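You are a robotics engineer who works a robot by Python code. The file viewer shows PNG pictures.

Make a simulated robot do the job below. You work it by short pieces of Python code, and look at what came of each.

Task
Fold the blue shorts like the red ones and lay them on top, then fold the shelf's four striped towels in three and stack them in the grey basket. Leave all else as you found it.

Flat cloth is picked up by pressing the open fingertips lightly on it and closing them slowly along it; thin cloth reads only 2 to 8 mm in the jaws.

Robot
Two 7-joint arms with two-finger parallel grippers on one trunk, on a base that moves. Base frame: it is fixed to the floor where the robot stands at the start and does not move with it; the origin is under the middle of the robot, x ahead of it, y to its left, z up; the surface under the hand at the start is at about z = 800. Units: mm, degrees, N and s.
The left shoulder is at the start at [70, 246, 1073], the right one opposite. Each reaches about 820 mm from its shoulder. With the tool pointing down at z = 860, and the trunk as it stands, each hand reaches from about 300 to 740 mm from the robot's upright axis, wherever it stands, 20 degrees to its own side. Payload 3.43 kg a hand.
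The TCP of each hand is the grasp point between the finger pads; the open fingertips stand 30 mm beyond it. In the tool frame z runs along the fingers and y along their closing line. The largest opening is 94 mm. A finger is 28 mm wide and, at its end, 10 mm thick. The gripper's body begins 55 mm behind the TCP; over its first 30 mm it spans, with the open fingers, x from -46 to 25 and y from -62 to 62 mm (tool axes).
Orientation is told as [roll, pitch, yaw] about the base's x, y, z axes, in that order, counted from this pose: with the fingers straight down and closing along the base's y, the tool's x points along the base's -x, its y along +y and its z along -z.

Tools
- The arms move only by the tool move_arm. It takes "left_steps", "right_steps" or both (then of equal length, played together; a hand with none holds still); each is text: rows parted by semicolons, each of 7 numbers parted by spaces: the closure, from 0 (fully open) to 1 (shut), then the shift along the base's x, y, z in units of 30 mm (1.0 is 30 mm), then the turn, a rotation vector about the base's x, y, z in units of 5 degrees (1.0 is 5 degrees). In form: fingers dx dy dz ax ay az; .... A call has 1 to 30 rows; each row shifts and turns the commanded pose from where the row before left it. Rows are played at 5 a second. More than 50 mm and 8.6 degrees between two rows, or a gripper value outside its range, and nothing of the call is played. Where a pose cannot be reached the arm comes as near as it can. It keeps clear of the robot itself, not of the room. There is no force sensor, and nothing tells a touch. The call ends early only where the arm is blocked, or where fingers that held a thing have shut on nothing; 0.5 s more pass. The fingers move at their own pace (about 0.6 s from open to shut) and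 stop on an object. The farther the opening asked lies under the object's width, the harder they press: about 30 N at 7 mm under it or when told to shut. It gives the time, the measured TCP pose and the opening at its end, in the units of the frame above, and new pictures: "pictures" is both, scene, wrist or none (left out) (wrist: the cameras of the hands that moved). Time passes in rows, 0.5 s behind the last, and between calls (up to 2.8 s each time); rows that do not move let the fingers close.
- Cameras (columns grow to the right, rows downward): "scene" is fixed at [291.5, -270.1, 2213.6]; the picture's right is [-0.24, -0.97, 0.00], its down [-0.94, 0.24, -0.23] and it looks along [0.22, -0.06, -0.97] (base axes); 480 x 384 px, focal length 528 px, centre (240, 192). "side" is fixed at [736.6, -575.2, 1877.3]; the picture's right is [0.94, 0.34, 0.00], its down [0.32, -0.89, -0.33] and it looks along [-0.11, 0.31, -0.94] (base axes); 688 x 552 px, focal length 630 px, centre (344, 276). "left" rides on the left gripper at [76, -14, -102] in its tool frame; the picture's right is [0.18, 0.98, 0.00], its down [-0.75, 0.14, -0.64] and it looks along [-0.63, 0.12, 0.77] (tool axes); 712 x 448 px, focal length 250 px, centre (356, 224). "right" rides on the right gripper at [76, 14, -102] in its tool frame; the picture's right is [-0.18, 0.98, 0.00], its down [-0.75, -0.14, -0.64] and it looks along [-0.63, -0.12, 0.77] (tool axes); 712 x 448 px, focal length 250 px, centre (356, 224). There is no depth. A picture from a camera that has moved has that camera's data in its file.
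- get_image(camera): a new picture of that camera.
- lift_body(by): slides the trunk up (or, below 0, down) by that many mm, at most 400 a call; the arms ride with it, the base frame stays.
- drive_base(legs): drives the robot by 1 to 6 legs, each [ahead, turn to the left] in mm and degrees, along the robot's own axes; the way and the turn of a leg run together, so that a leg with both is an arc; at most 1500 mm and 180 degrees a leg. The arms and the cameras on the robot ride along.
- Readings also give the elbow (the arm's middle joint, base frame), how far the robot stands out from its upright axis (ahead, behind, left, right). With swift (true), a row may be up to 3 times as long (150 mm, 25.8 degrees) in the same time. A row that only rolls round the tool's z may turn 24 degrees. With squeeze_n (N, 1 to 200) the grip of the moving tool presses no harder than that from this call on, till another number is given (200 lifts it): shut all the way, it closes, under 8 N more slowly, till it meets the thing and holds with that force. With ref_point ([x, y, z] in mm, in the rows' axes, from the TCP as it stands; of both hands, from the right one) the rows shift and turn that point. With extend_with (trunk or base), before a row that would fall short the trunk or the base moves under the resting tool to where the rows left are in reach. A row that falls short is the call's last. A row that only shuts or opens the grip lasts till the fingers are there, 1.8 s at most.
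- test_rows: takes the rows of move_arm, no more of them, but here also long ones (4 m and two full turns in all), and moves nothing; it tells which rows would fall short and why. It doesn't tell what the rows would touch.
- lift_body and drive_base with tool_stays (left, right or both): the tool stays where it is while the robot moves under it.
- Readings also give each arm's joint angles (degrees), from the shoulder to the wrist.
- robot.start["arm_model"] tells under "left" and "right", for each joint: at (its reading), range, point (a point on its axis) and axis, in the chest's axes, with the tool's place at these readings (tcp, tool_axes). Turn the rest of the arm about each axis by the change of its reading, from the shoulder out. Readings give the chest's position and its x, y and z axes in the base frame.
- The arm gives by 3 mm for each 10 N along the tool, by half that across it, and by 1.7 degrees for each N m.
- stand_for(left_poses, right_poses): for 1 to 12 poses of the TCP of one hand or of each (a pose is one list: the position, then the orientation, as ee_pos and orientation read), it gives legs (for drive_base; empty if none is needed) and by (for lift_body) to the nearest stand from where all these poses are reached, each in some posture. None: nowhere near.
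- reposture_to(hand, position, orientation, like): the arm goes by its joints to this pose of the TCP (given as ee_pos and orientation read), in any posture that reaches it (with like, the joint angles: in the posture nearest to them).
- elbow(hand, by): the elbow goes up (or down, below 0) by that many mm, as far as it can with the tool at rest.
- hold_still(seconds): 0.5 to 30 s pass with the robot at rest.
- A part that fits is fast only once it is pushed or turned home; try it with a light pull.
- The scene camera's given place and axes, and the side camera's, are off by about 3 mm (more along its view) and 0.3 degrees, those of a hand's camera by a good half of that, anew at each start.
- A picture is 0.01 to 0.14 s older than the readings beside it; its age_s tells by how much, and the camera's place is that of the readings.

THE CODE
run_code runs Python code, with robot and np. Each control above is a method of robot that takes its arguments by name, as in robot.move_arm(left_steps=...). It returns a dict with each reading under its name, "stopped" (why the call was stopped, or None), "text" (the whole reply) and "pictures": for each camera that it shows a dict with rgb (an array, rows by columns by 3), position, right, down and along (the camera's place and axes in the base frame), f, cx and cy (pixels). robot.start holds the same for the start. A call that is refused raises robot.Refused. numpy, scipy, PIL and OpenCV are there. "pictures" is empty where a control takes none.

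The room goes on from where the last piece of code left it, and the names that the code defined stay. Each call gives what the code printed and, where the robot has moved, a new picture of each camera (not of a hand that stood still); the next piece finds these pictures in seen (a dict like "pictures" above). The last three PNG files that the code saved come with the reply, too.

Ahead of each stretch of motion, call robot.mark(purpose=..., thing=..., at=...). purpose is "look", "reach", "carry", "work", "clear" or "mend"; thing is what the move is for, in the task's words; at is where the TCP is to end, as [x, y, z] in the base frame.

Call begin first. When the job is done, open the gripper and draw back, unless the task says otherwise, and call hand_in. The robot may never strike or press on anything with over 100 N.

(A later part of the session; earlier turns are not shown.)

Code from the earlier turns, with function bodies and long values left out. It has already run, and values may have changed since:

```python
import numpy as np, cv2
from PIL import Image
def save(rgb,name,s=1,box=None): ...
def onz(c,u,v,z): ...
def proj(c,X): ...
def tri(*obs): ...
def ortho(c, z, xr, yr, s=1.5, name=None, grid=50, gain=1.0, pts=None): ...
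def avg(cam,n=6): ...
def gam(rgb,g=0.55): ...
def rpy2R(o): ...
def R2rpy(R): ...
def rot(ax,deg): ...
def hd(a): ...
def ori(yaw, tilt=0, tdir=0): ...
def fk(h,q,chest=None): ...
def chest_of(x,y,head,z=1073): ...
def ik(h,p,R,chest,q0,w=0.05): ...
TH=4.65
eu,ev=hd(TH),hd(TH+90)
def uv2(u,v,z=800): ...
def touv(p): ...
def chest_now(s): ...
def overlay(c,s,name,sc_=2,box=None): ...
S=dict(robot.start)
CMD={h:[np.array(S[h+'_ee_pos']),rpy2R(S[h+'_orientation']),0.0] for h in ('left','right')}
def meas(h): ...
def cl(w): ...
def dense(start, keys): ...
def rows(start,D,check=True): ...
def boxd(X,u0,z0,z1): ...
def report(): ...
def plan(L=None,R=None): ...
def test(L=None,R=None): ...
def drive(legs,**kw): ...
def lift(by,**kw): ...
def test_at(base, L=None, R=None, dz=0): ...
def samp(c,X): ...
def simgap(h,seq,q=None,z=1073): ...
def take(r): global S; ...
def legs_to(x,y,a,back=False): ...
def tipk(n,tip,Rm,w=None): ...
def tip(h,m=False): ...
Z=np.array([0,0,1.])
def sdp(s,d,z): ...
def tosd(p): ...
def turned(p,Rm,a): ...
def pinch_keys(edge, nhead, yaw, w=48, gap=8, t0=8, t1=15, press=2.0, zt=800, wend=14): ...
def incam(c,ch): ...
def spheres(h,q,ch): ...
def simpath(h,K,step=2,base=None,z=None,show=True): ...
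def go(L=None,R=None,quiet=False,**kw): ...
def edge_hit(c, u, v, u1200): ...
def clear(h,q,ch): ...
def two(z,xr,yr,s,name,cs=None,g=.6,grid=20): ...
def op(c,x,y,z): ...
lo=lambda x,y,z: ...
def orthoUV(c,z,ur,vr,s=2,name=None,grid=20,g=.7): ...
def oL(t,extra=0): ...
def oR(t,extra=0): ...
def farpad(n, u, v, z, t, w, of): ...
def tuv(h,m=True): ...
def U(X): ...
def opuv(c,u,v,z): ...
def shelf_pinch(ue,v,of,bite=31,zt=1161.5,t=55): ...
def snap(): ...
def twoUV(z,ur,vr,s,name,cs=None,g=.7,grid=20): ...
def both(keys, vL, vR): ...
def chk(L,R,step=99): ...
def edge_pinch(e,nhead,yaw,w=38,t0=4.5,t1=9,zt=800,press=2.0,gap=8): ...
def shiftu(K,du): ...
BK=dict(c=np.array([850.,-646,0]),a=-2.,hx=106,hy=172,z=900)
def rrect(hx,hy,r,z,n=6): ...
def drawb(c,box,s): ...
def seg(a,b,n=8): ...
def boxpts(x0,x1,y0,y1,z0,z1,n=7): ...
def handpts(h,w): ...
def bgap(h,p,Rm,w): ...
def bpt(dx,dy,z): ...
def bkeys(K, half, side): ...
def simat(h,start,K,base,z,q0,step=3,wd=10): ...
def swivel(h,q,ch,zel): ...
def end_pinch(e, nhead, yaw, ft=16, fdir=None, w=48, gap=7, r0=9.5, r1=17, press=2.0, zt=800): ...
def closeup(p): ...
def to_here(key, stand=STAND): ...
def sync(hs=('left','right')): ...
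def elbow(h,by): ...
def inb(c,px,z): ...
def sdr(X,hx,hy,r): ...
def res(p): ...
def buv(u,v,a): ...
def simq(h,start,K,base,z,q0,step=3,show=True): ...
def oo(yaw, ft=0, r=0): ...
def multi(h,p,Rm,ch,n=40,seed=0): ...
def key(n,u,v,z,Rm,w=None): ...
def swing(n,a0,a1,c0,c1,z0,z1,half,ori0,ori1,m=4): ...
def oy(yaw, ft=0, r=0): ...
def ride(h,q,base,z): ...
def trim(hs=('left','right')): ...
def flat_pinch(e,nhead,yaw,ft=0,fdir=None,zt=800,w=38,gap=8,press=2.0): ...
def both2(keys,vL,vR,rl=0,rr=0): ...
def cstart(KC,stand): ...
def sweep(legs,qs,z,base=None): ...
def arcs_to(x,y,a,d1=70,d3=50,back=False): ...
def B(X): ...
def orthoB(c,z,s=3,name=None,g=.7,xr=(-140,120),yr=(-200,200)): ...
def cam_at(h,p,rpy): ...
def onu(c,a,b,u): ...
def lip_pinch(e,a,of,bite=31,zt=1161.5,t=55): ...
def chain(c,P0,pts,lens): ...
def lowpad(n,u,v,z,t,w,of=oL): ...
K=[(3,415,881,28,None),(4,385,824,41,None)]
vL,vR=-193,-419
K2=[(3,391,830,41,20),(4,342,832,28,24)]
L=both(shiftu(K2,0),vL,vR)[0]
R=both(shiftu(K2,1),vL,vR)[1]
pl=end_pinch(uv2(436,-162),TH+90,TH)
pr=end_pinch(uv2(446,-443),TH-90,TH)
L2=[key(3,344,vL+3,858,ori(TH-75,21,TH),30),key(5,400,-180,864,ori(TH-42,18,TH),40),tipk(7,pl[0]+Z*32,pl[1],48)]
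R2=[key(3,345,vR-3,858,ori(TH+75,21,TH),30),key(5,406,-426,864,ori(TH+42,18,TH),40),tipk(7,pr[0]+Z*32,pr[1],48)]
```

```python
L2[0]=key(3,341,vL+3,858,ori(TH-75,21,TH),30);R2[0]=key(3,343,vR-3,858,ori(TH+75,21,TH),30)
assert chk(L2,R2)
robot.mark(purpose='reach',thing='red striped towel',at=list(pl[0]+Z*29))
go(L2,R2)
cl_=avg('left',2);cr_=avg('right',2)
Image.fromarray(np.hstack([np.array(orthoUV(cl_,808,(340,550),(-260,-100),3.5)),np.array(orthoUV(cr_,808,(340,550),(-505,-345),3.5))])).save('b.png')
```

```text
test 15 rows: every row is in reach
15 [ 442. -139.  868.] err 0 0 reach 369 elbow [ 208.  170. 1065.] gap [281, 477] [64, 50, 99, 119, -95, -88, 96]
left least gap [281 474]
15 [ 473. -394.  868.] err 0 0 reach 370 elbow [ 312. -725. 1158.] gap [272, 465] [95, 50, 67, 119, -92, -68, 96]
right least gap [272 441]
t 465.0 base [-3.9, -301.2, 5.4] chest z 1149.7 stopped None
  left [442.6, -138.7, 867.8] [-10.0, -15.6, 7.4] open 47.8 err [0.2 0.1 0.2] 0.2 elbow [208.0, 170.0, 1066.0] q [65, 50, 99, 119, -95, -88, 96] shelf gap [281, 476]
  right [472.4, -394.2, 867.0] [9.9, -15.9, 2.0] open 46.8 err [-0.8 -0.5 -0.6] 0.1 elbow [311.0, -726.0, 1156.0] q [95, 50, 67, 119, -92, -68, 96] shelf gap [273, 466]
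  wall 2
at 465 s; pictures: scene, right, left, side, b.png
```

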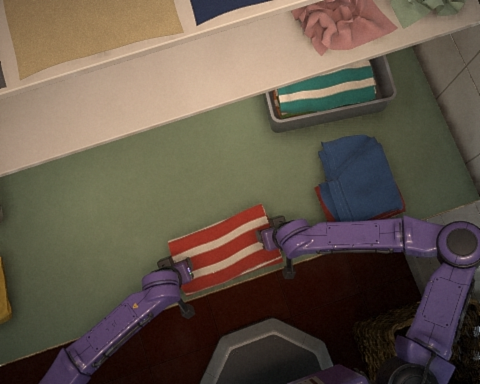

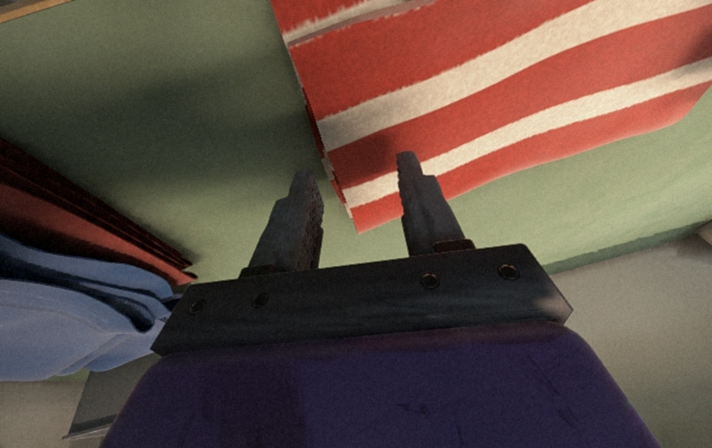

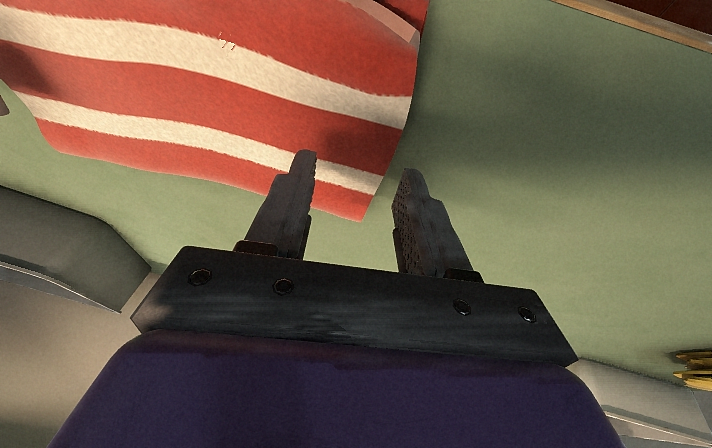

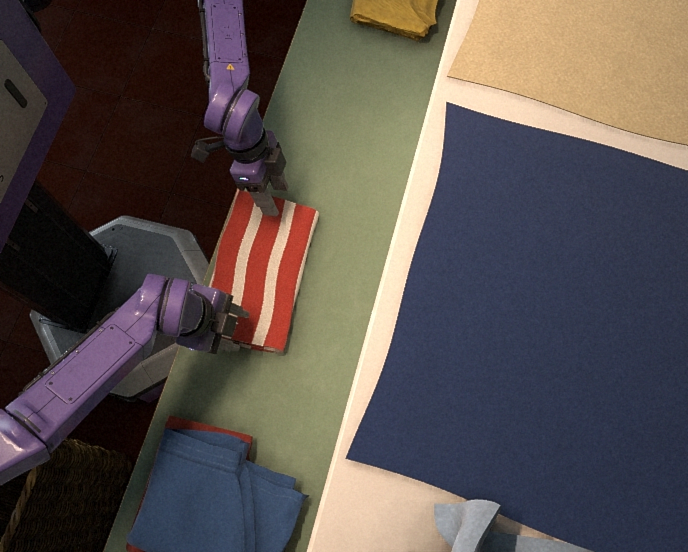

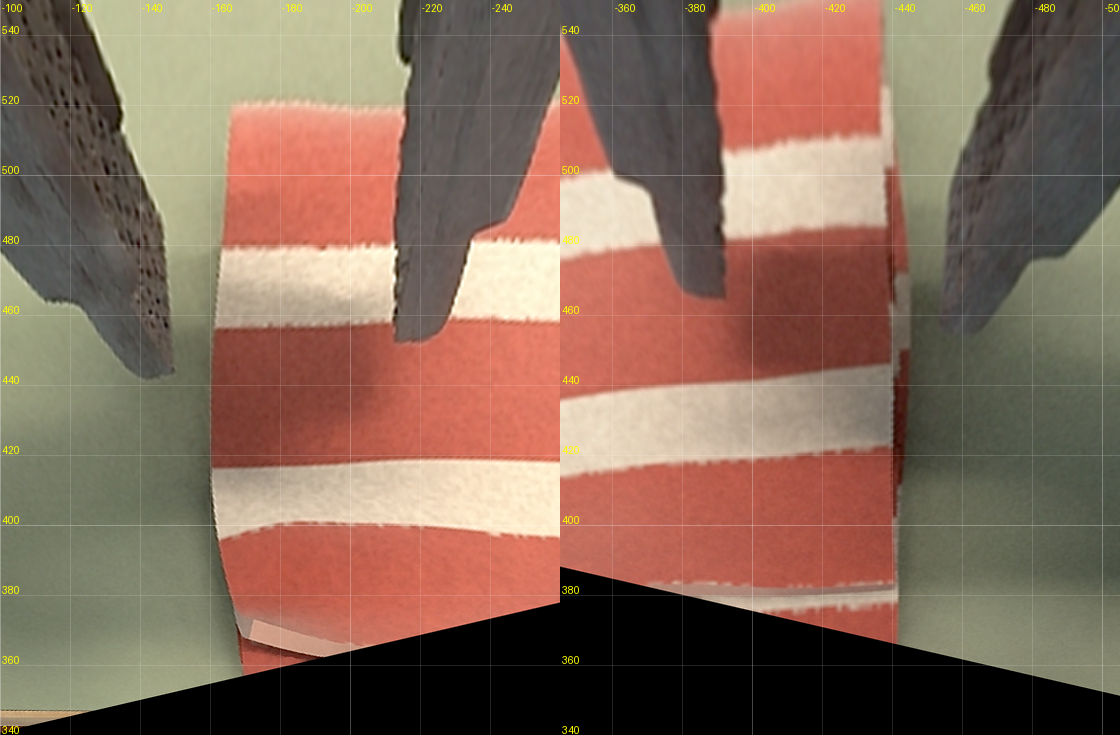

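```python
trim()
pl=end_pinch(uv2(436,-162.5),TH+90,TH,press=2.5);pr=end_pinch(uv2(446,-443),TH-90,TH,press=2.5)
L=[tipk(3,pl[0]+Z*7,pl[1]),tipk(2,pl[0],pl[1])]+closeup(pl)+[tipk(4,pl[2]+Z*45+ev*1,pl[3])]
R=[tipk(3,pr[0]+Z*7,pr[1]),tipk(2,pr[0],pr[1])]+closeup(pr)+[tipk(4,pr[2]+Z*45-ev*1,pr[3])]
assert chk(L,R)
robot.mark(purpose='reach',thing='red striped towel',at=list(L[1][1]))
go(L,R);print(tuv('left'),tuv('right'))
cl_=avg('left',2);cr_=avg('right',2)
a=Image.fromarray(gam(cl_['rgb'],.55)).crop((290,60,470,240)).resize((720,720),Image.LANCZOS)
b=Image.fromarray(gam(cr_['rgb'],.55)).crop((250,50,430,230)).resize((720,720),Image.LANCZOS)
Image.fromarray(np.hstack([np.array(a),np.array(b)])).save('a.png')
```

```text
test 19 rows: every row is in reach
19 [ 443. -149.  880.] err 0 0 reach 364 elbow [ 198.  178. 1066.] gap [279, 471] [63, 53, 102, 120, -94, -80, 92]
left least gap [279 471]
19 [ 472. -384.  880.] err 0 0 reach 365 elbow [ 301. -738. 1153.] gap [270, 466] [94, 54, 69, 120, -91, -61, 92]
right least gap [270 466]
t 474.3 base [-3.9, -301.2, 5.4] chest z 1149.9 stopped None
  left [442.6, -148.6, 880.1] [-17.7, -15.4, 9.5] open 7.5 err [-0.6  0.   0.1] 0.1 elbow [197.0, 178.0, 1063.0] q [62, 53, 103, 121, -94, -81, 92] shelf gap [281, 472]
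  right [471.8, -384.8, 880.4] [18.0, -15.4, -0.4] open 12.7 err [-0.6 -0.4  0.4] 0.4 elbow [300.0, -739.0, 1154.0] q [95, 54, 68, 120, -92, -61, 92] shelf gap [271, 466]
  wall 10
[ 437.4 -192.4  852.5] [ 447.4 -413.2  852.9]
at 474 s; pictures: scene, right, left, side, a.png
```

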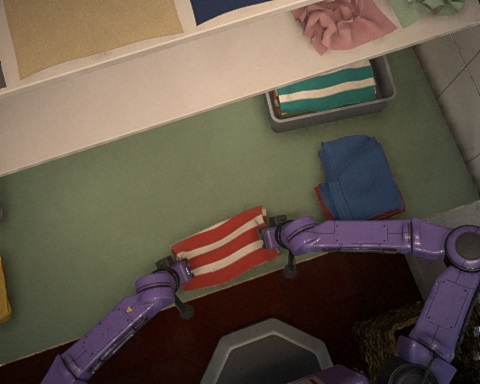

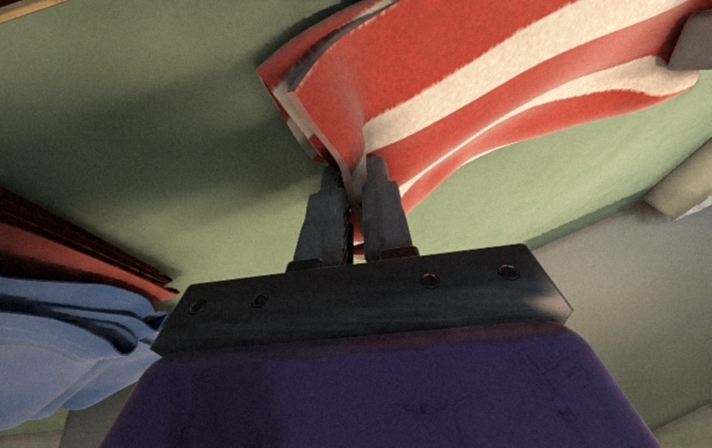

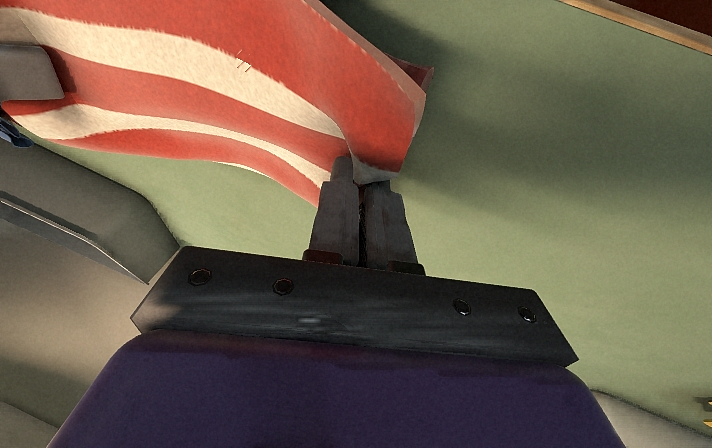

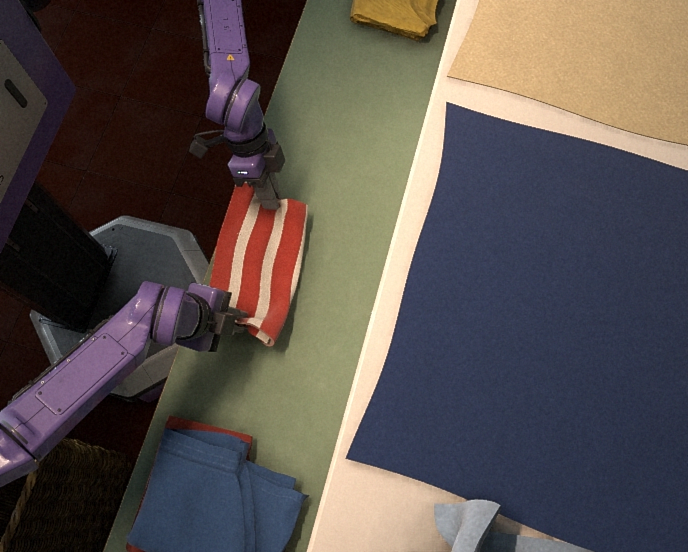

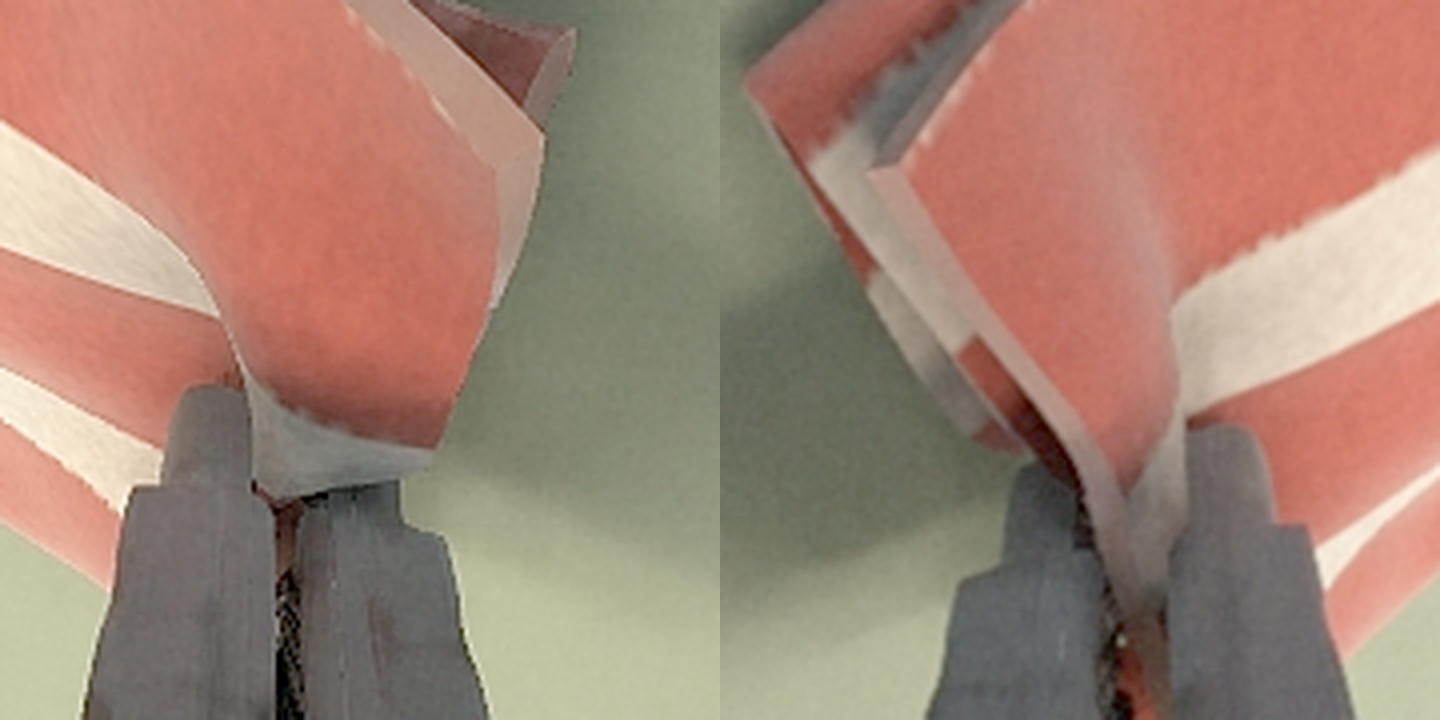

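```python
cl_=avg('left',4);cr_=avg('right',4);sd=avg('side',4)
save(gam(cl_['rgb'],.55),'a.png',3,(0,0,480,260));save(gam(cr_['rgb'],.55),'b.png',3,(232,0,712,260))
save(gam(sd['rgb'],.7),'c.png',6,(190,160,340,370))
```

```text
at 474 s; pictures: a.png, b.png, c.png
```

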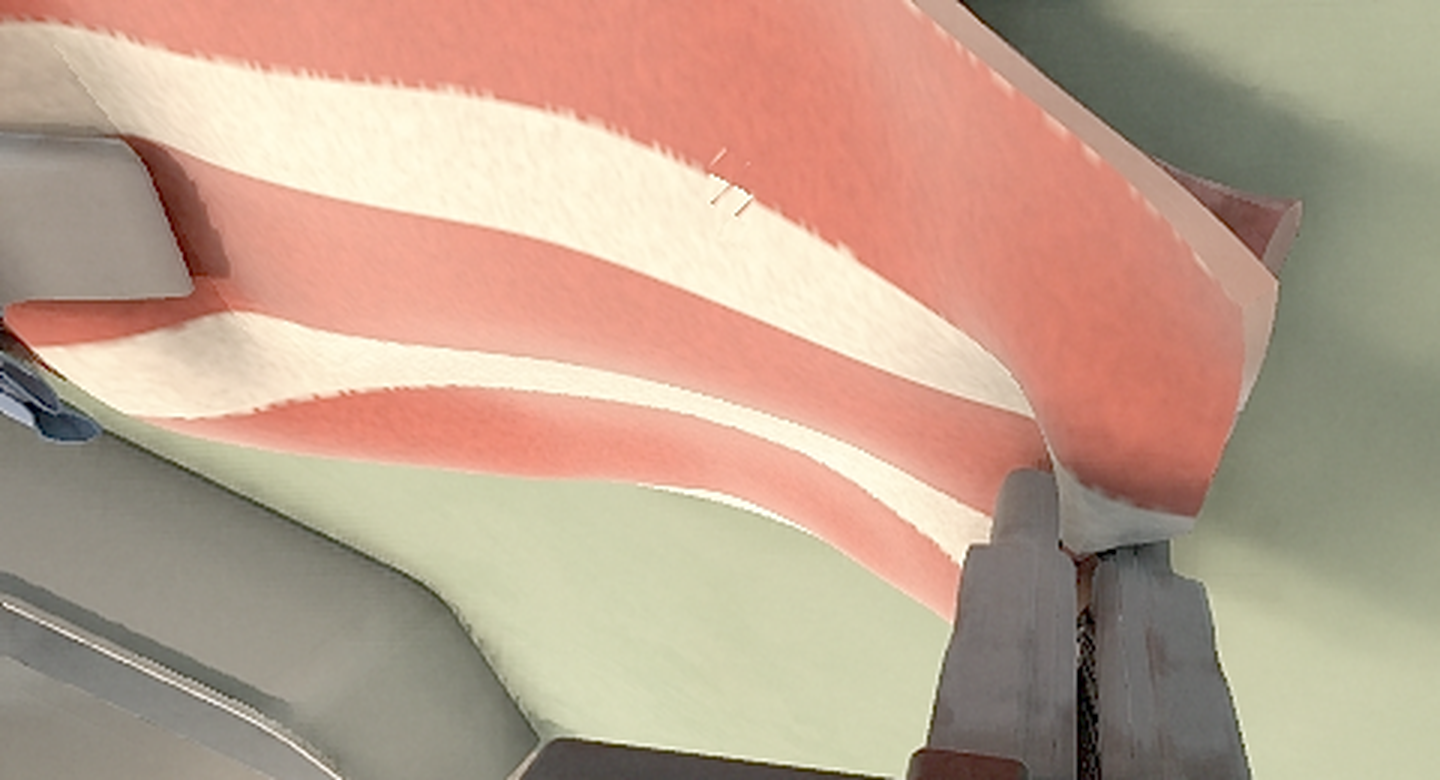

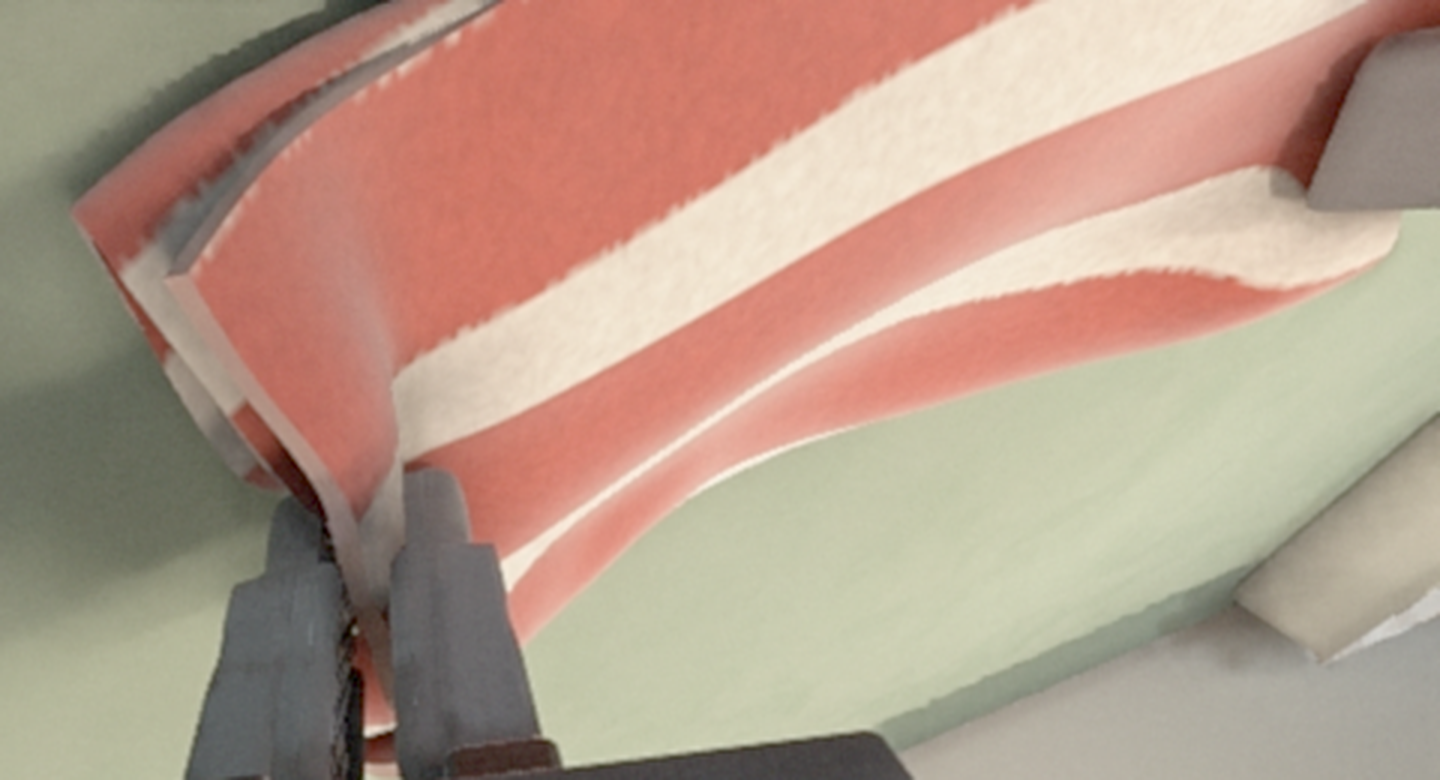

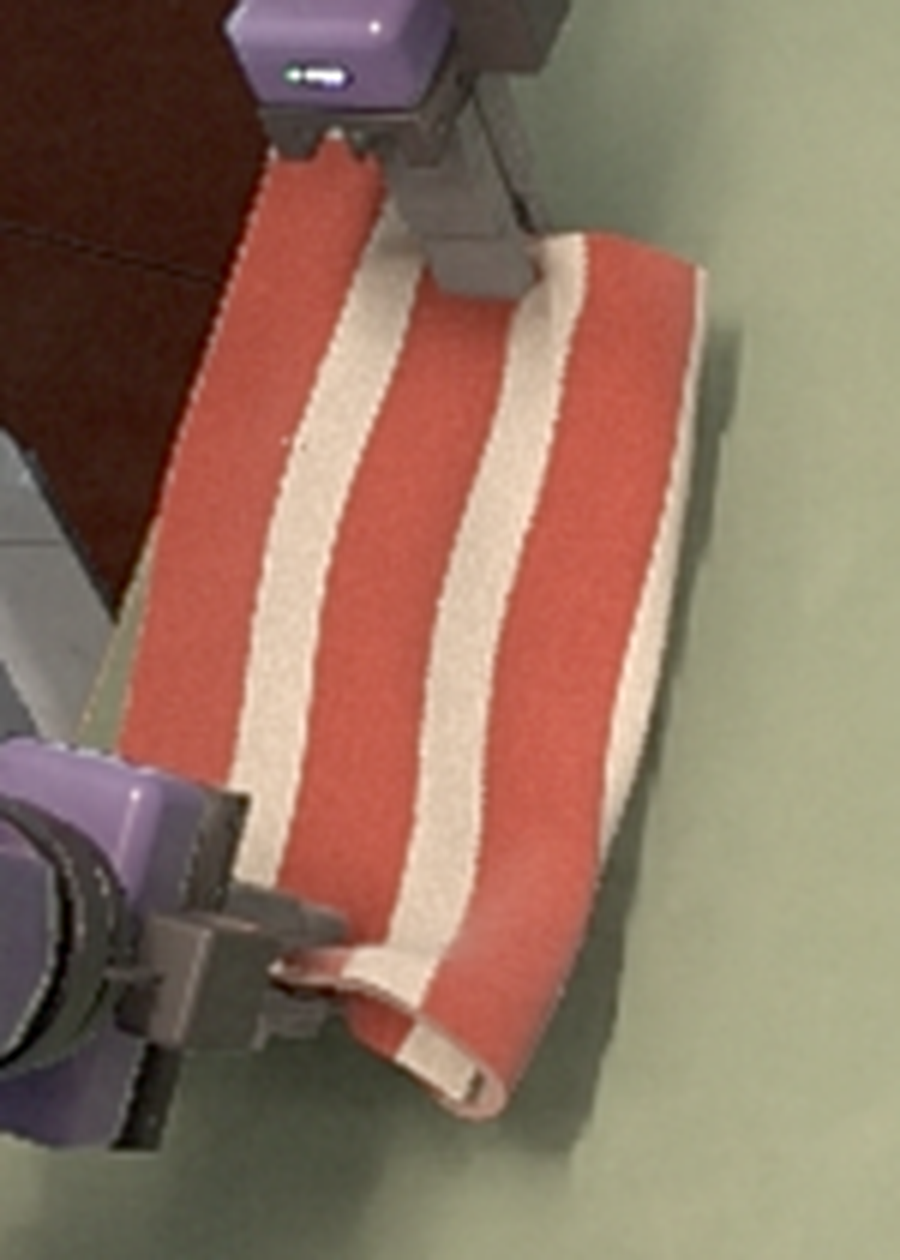

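```python
STAND=(248,-325,-17.5);half=104
KC=[(9,-165,982,28,None,0,14)]
L,R=cstart(KC,STAND)
L=[tipk(3,tip('left')+Z*45-ev*3,CMD['left'][1])]+L;R=[tipk(3,tip('right')+Z*45+ev*3,CMD['right'][1])]+R
assert chk(L,R)
robot.mark(purpose='carry',thing='red striped towel',at=list(bpt(-8,-108,905)))
go(L,R,quiet=True);report()
if S['left_elbow'][2]>1025: elbow('left',1008-S['left_elbow'][2])
legs=arcs_to(*STAND);print(legs)
qs={h:S[h+'_joint angles'] for h in CMD};sweep(legs,qs,1150)
sweep([[145,0],[110,-23]],qs,1150)
```

```text
test 12 rows: every row is in reach
12 [ 467. -328. 1008.] err 0 0 reach 429 elbow [ 324.    8. 1143.] gap [252, 406] [88, 12, 95, 105, -85, -112, 148]
left least gap [252 406]
12 [ 551. -532. 1008.] err 0 0 reach 402 elbow [ 214. -802. 1168.] gap [178, 345] [104, 75, 78, 111, -64, -69, 41]
right least gap [178 345]
t 477.4 base [-3.9, -301.2, 5.4] chest z 1151.3 stopped None
  left [467.1, -328.0, 1007.5] [-15.9, -26.9, 29.6] open 7.3 err [-0.  -0.5 -0.2] 0.2 elbow [324.0, 8.0, 1141.0] q [88, 12, 95, 105, -86, -112, 148] shelf gap [252, 406]
  right [551.3, -532.3, 1007.7] [15.7, -27.2, 15.1] open 12.2 err [ 0.4 -0.5 -0. ] 0.2 elbow [213.0, -803.0, 1170.0] q [104, 75, 78, 112, -64, -69, 40] shelf gap [179, 345]
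t 478.8 base [-3.9, -301.2, 5.4] chest z 1150.8 stopped None
  left [467.2, -327.9, 1007.7] [-15.9, -26.8, 29.6] open 7.3 err [ 0.1 -0.4 -0. ] 0.3 elbow [293.0, -39.0, 1009.0] q [58, 2, 120, 105, -95, -143, 148] shelf gap [252, 405]
  right [551.3, -532.3, 1007.8] [15.8, -27.2, 15.1] open 12.2 err [ 0.4 -0.5  0.1] 0.2 elbow [213.0, -803.0, 1169.0] q [104, 75, 78, 112, -64, -69, 41] shelf gap [178, 345]
[[70.0, -11.2], [133.8, 0.0], [50.0, -11.7]]
drive ends [ 221. -344.] -22.1 least gaps [ 74 288  61 283]
drive ends [ 224. -318.] -22.2 least gaps [ 72 287  45 277]
at 479 s; pictures: scene, right, left, side
```

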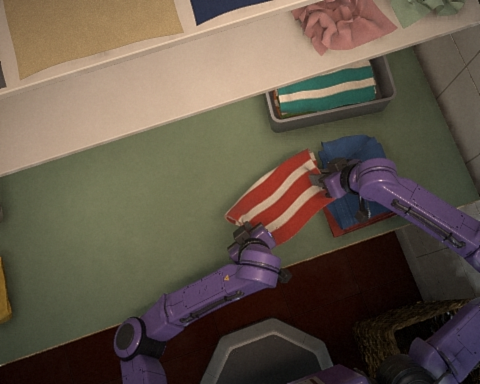

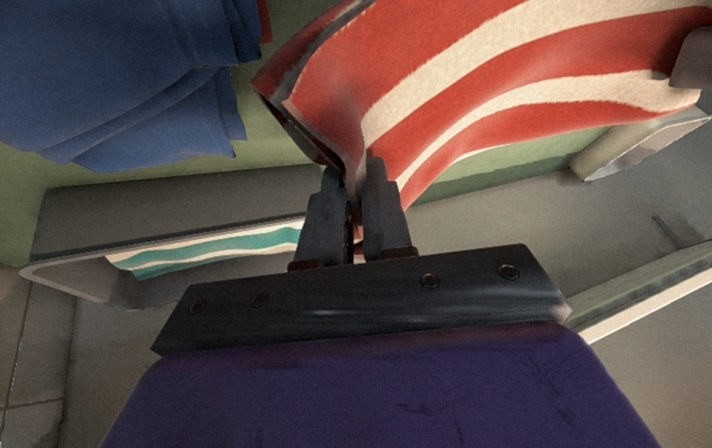

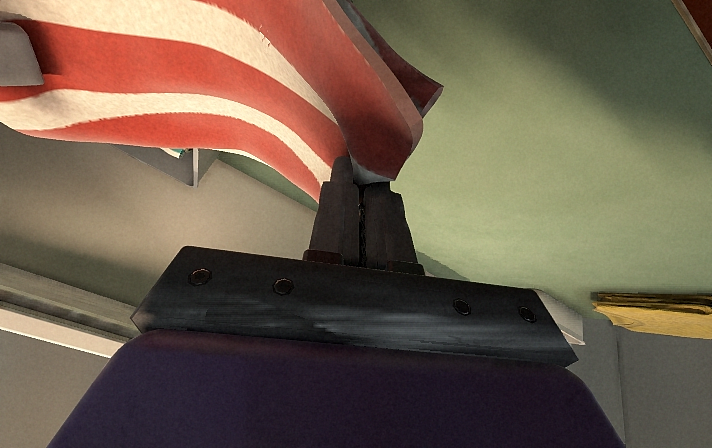

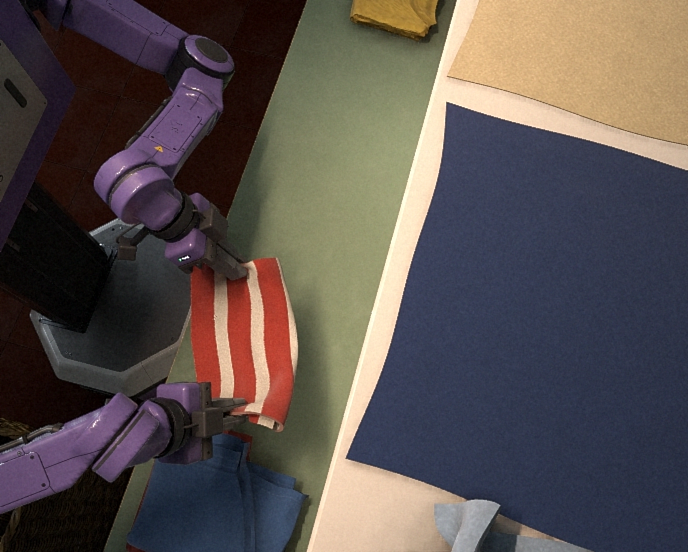

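```python
drive(legs)
for h in ('left','right'): print(h,((tip(h)-BK['c'])@rot(Z,BK['a'])).round(1))
K1=[(3,-80,980,44,None,0,14),(3,-6,975,55,None,0,14),(3,-5,935,47,None,1,12),(3,-4,905,37,None,3,10),(2,-4,888,30,None,5,8)]
for h,sd_ in (('left',1),('right',-1)):
    simat(h,CMD[h],bkeys(K1,half,sd_),S['robot x, y, heading'],S['chest position'][2],S[h+'_joint angles'],step=3)
t=test(bkeys(K1,half,1),bkeys(K1,half,-1))
```

```text
t 482.4 base [245.6, -325.1, -17.5] chest z 1150.8 stopped None
  left [673.2, -532.2, 1008.1] [-16.0, -26.9, 7.0] open 7.3 err [0. 0. 0.] 0.0 elbow [626.0, -199.0, 1010.0] q [58, 3, 119, 105, -94, -143, 148] shelf gap [75, 288]
  right [670.9, -753.0, 1008.2] [15.8, -27.0, -8.0] open 12.2 err [0. 0. 0.] 0.0 elbow [255.0, -871.0, 1170.0] q [104, 75, 78, 112, -64, -69, 41] shelf gap [92, 300]
  wall 11
left [-163.5  104.3  982.4]
right [-163.5 -103.7  982.5]
  3 [ 771. -540.  980.] err 0 reach 453 elbow [ 624. -233. 1029.] shelf 44 basket 70 [63, 7, 112, 99, -118, -125, 135]
  6 [ 845. -541.  975.] err 0 reach 488 elbow [ 634. -229. 1047.] shelf 37 basket 78 [68, 9, 106, 89, -133, -109, 129]
  9 [ 846. -540.  935.] err 0 reach 501 elbow [ 632. -228. 1041.] shelf 32 basket 57 [66, 9, 106, 85, -129, -104, 123]
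  12 [ 847. -538.  905.] err 0 reach 519 elbow [ 629. -231. 1039.] shelf 20 basket 45 [65, 8, 109, 79, -121, -102, 116]
left [245.6, -325.1, -17.5] 1150.8 least shelf, basket, -err [17. 39. -0.]
  3 [ 769. -748.  980.] err 0 reach 429 elbow [ 220. -888. 1164.] shelf 57 basket 70 [98, 68, 78, 105, -83, -46, 41]
  6 [ 843. -749.  975.] err 0 reach 470 elbow [ 269. -878. 1152.] shelf 44 basket 78 [92, 58, 79, 94, -100, -30, 46]
  9 [ 844. -750.  935.] err 0 reach 491 elbow [ 290. -872. 1148.] shelf 50 basket 57 [91, 54, 77, 88, -89, -36, 38]
  12 [ 844. -752.  905.] err 0 reach 519 elbow [ 318. -860. 1146.] shelf 32 basket 45 [90, 48, 78, 79, -77, -46, 31]
right [245.6, -325.1, -17.5] 1150.8 least shelf, basket, -err [23. 39. -0.]
test 14 rows: every row is in reach
at 482 s; pictures: scene, right, left, side
```

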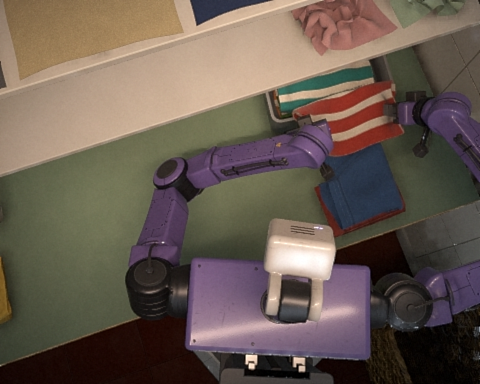

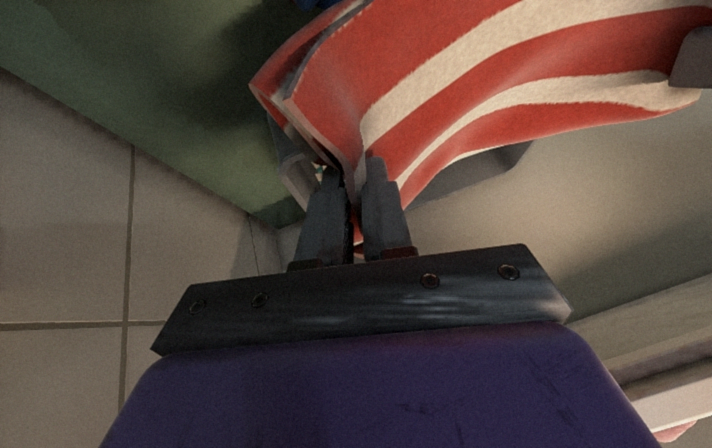

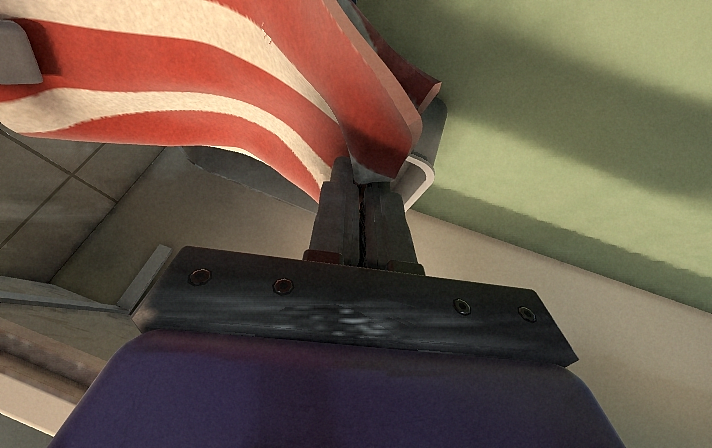

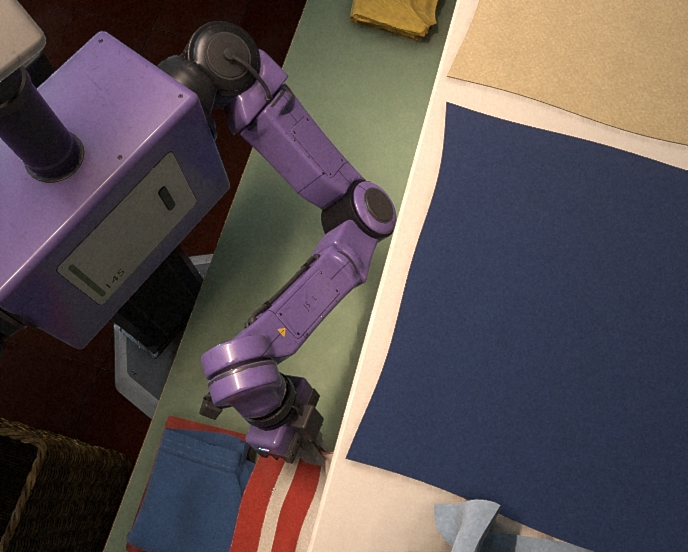

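```python
K1=[(3,-80,979,45,None,0,14),(3,-6,973,56,None,0,14),(3,-5,935,50,None,1,12),(3,-4,905,42,None,3,10),(2,-4,888,37,None,5,8)]
K3=[(3,-8,874,32,None,5,7)]
K4=[(3,-8,875,32,44,8,5),(3,-8,903,42,46,6,6),(2,-8,932,50,46,5,8)]
for h,sd_ in (('left',1),('right',-1)):
    simat(h,CMD[h],bkeys(K1+K3+K4,half,sd_),S['robot x, y, heading'],S['chest position'][2],S[h+'_joint angles'],step=2,wd=14)
t=test(bkeys(K1,half,1),bkeys(K1,half,-1))
```

```text
2 [ 739. -540.  980.] err 0 reach 442 elbow [ 617. -238. 1020.] shelf 56 basket 71 [61, 6, 115, 102, -111, -132, 139]
  4 [ 799. -540.  977.] err 0 reach 465 elbow [ 629. -230. 1037.] shelf 40 basket 77 [65, 8, 109, 95, -125, -118, 132]
  6 [ 845. -541.  973.] err 0 reach 488 elbow [ 634. -229. 1048.] shelf 42 basket 74 [68, 9, 105, 89, -134, -108, 129]
  8 [ 845. -540.  948.] err 0 reach 495 elbow [ 632. -228. 1043.] shelf 42 basket 62 [67, 9, 104, 87, -132, -106, 127]
  10 [ 846. -539.  924.] err 0 reach 503 elbow [ 631. -228. 1040.] shelf 42 basket 50 [66, 9, 105, 84, -130, -103, 124]
  12 [ 847. -538.  905.] err 0 reach 513 elbow [ 630. -229. 1038.] shelf 37 basket 42 [66, 9, 106, 81, -125, -102, 120]
  14 [ 847. -536.  888.] err 0 reach 524 elbow [ 628. -234. 1037.] shelf 36 basket 35 [65, 7, 107, 78, -121, -101, 116]
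  16 [ 844. -536.  877.] err 0 reach 531 elbow [ 626. -238. 1036.] shelf 36 basket 29 [65, 7, 107, 75, -118, -101, 113]
  18 [ 843. -535.  874.] err 0 reach 534 elbow [ 625. -240. 1037.] shelf 35 basket 29 [65, 6, 108, 74, -117, -102, 113]
  20 [ 843. -533.  875.] err 0 reach 536 elbow [ 625. -242. 1038.] shelf 34 basket 17 [65, 6, 108, 74, -116, -103, 113]
  22 [ 843. -534.  892.] err 0 reach 524 elbow [ 627. -238. 1039.] shelf 37 basket 21 [66, 7, 106, 78, -121, -105, 117]
  24 [ 843. -535.  919.] err 0 reach 508 elbow [ 629. -234. 1041.] shelf 43 basket 29 [66, 8, 104, 83, -127, -107, 123]
left [245.6, -325.1, -17.5] 1150.8 least shelf, basket, -err [34. 17. -0.]
  2 [ 737. -747.  980.] err 0 reach 416 elbow [ 202. -889. 1166.] shelf 70 basket 71 [100, 71, 78, 108, -76, -53, 40]
  4 [ 797. -748.  977.] err 0 reach 442 elbow [ 237. -886. 1160.] shelf 51 basket 77 [96, 64, 78, 102, -91, -38, 43]
  6 [ 843. -749.  973.] err 0 reach 469 elbow [ 268. -879. 1150.] shelf 48 basket 74 [91, 58, 79, 94, -103, -29, 48]
  8 [ 843. -749.  948.] err 0 reach 479 elbow [ 279. -876. 1148.] shelf 61 basket 62 [91, 56, 78, 91, -98, -31, 44]
  10 [ 844. -750.  924.] err 0 reach 492 elbow [ 291. -871. 1145.] shelf 58 basket 50 [90, 53, 77, 88, -92, -34, 39]
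  12 [ 844. -752.  905.] err 0 reach 507 elbow [ 306. -865. 1143.] shelf 51 basket 42 [90, 50, 77, 83, -85, -39, 34]
  14 [ 844. -754.  888.] err 0 reach 520 elbow [ 321. -858. 1142.] shelf 46 basket 35 [89, 47, 76, 79, -81, -45, 32]
  16 [ 842. -754.  877.] err 0 reach 528 elbow [ 330. -853. 1141.] shelf 44 basket 29 [89, 45, 76, 76, -77, -49, 31]
  18 [ 840. -755.  874.] err 0 reach 530 elbow [ 334. -851. 1141.] shelf 42 basket 29 [89, 44, 76, 76, -77, -50, 31]
  20 [ 840. -757.  875.] err 0 reach 529 elbow [ 334. -851. 1143.] shelf 41 basket 17 [90, 44, 75, 76, -78, -51, 32]
  22 [ 841. -755.  892.] err 0 reach 511 elbow [ 316. -861. 1145.] shelf 48 basket 21 [91, 48, 75, 82, -86, -44, 36]
  24 [ 840. -754.  919.] err 0 reach 488 elbow [ 292. -871. 1146.] shelf 59 basket 29 [91, 53, 76, 89, -97, -36, 42]
right [245.6, -325.1, -17.5] 1150.8 least shelf, basket, -err [41. 17. -0.]
test 14 rows: every row is in reach
at 482 s; pictures: scene, side
```

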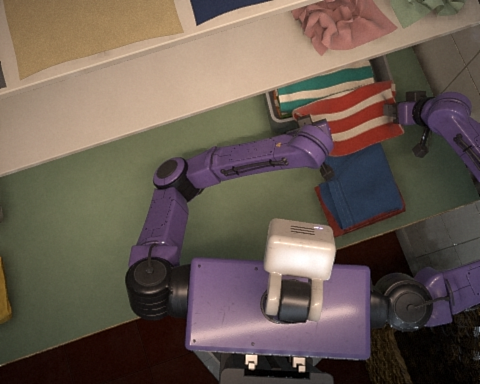

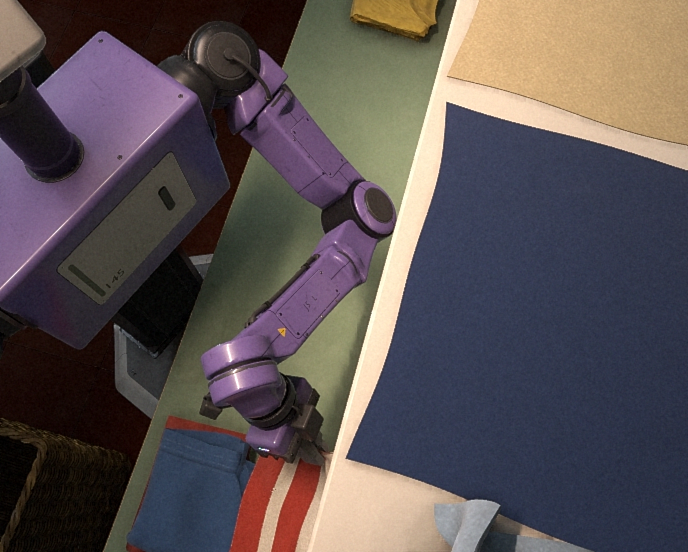

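```python
K1=[(3,-80,979,45,None,0,14),(3,-6,973,56,None,0,14),(3,-5,935,49,None,1,12),(3,-4,905,40,None,3,10),(2,-4,888,34.5,None,5,8)]
go(bkeys(K1,half,1),bkeys(K1,half,-1))
cl_=avg('left',3);cr_=avg('right',3);sc=avg('scene',6)
save(gam(cl_['rgb'],.6),'b.png',2,(0,0,712,300));save(gam(cr_['rgb'],.6),'c.png',2,(0,0,712,300))
orthoB(sc,862,3,'a.png')
```

```text
t 485.7 base [245.5, -325.1, -17.5] chest z 1151.0 stopped None
  left [829.1, -533.1, 912.7] [-9.6, -34.1, 4.9] open 7.0 err [-0.7 -1.   0.2] 0.1 elbow [642.0, -186.0, 1035.0] q [64, 6, 109, 76, -120, -102, 114] shelf gap [28, 365]
  right [827.1, -757.2, 912.7] [9.7, -34.2, -6.0] open 11.7 err [-0.3 -0.2  0.2] 0.1 elbow [397.0, -826.0, 1150.0] q [92, 46, 74, 78, -76, -47, 30] shelf gap [37, 364]
  wall 16
at 486 s; pictures: scene, right, left, side, b.png, c.png, a.png
```

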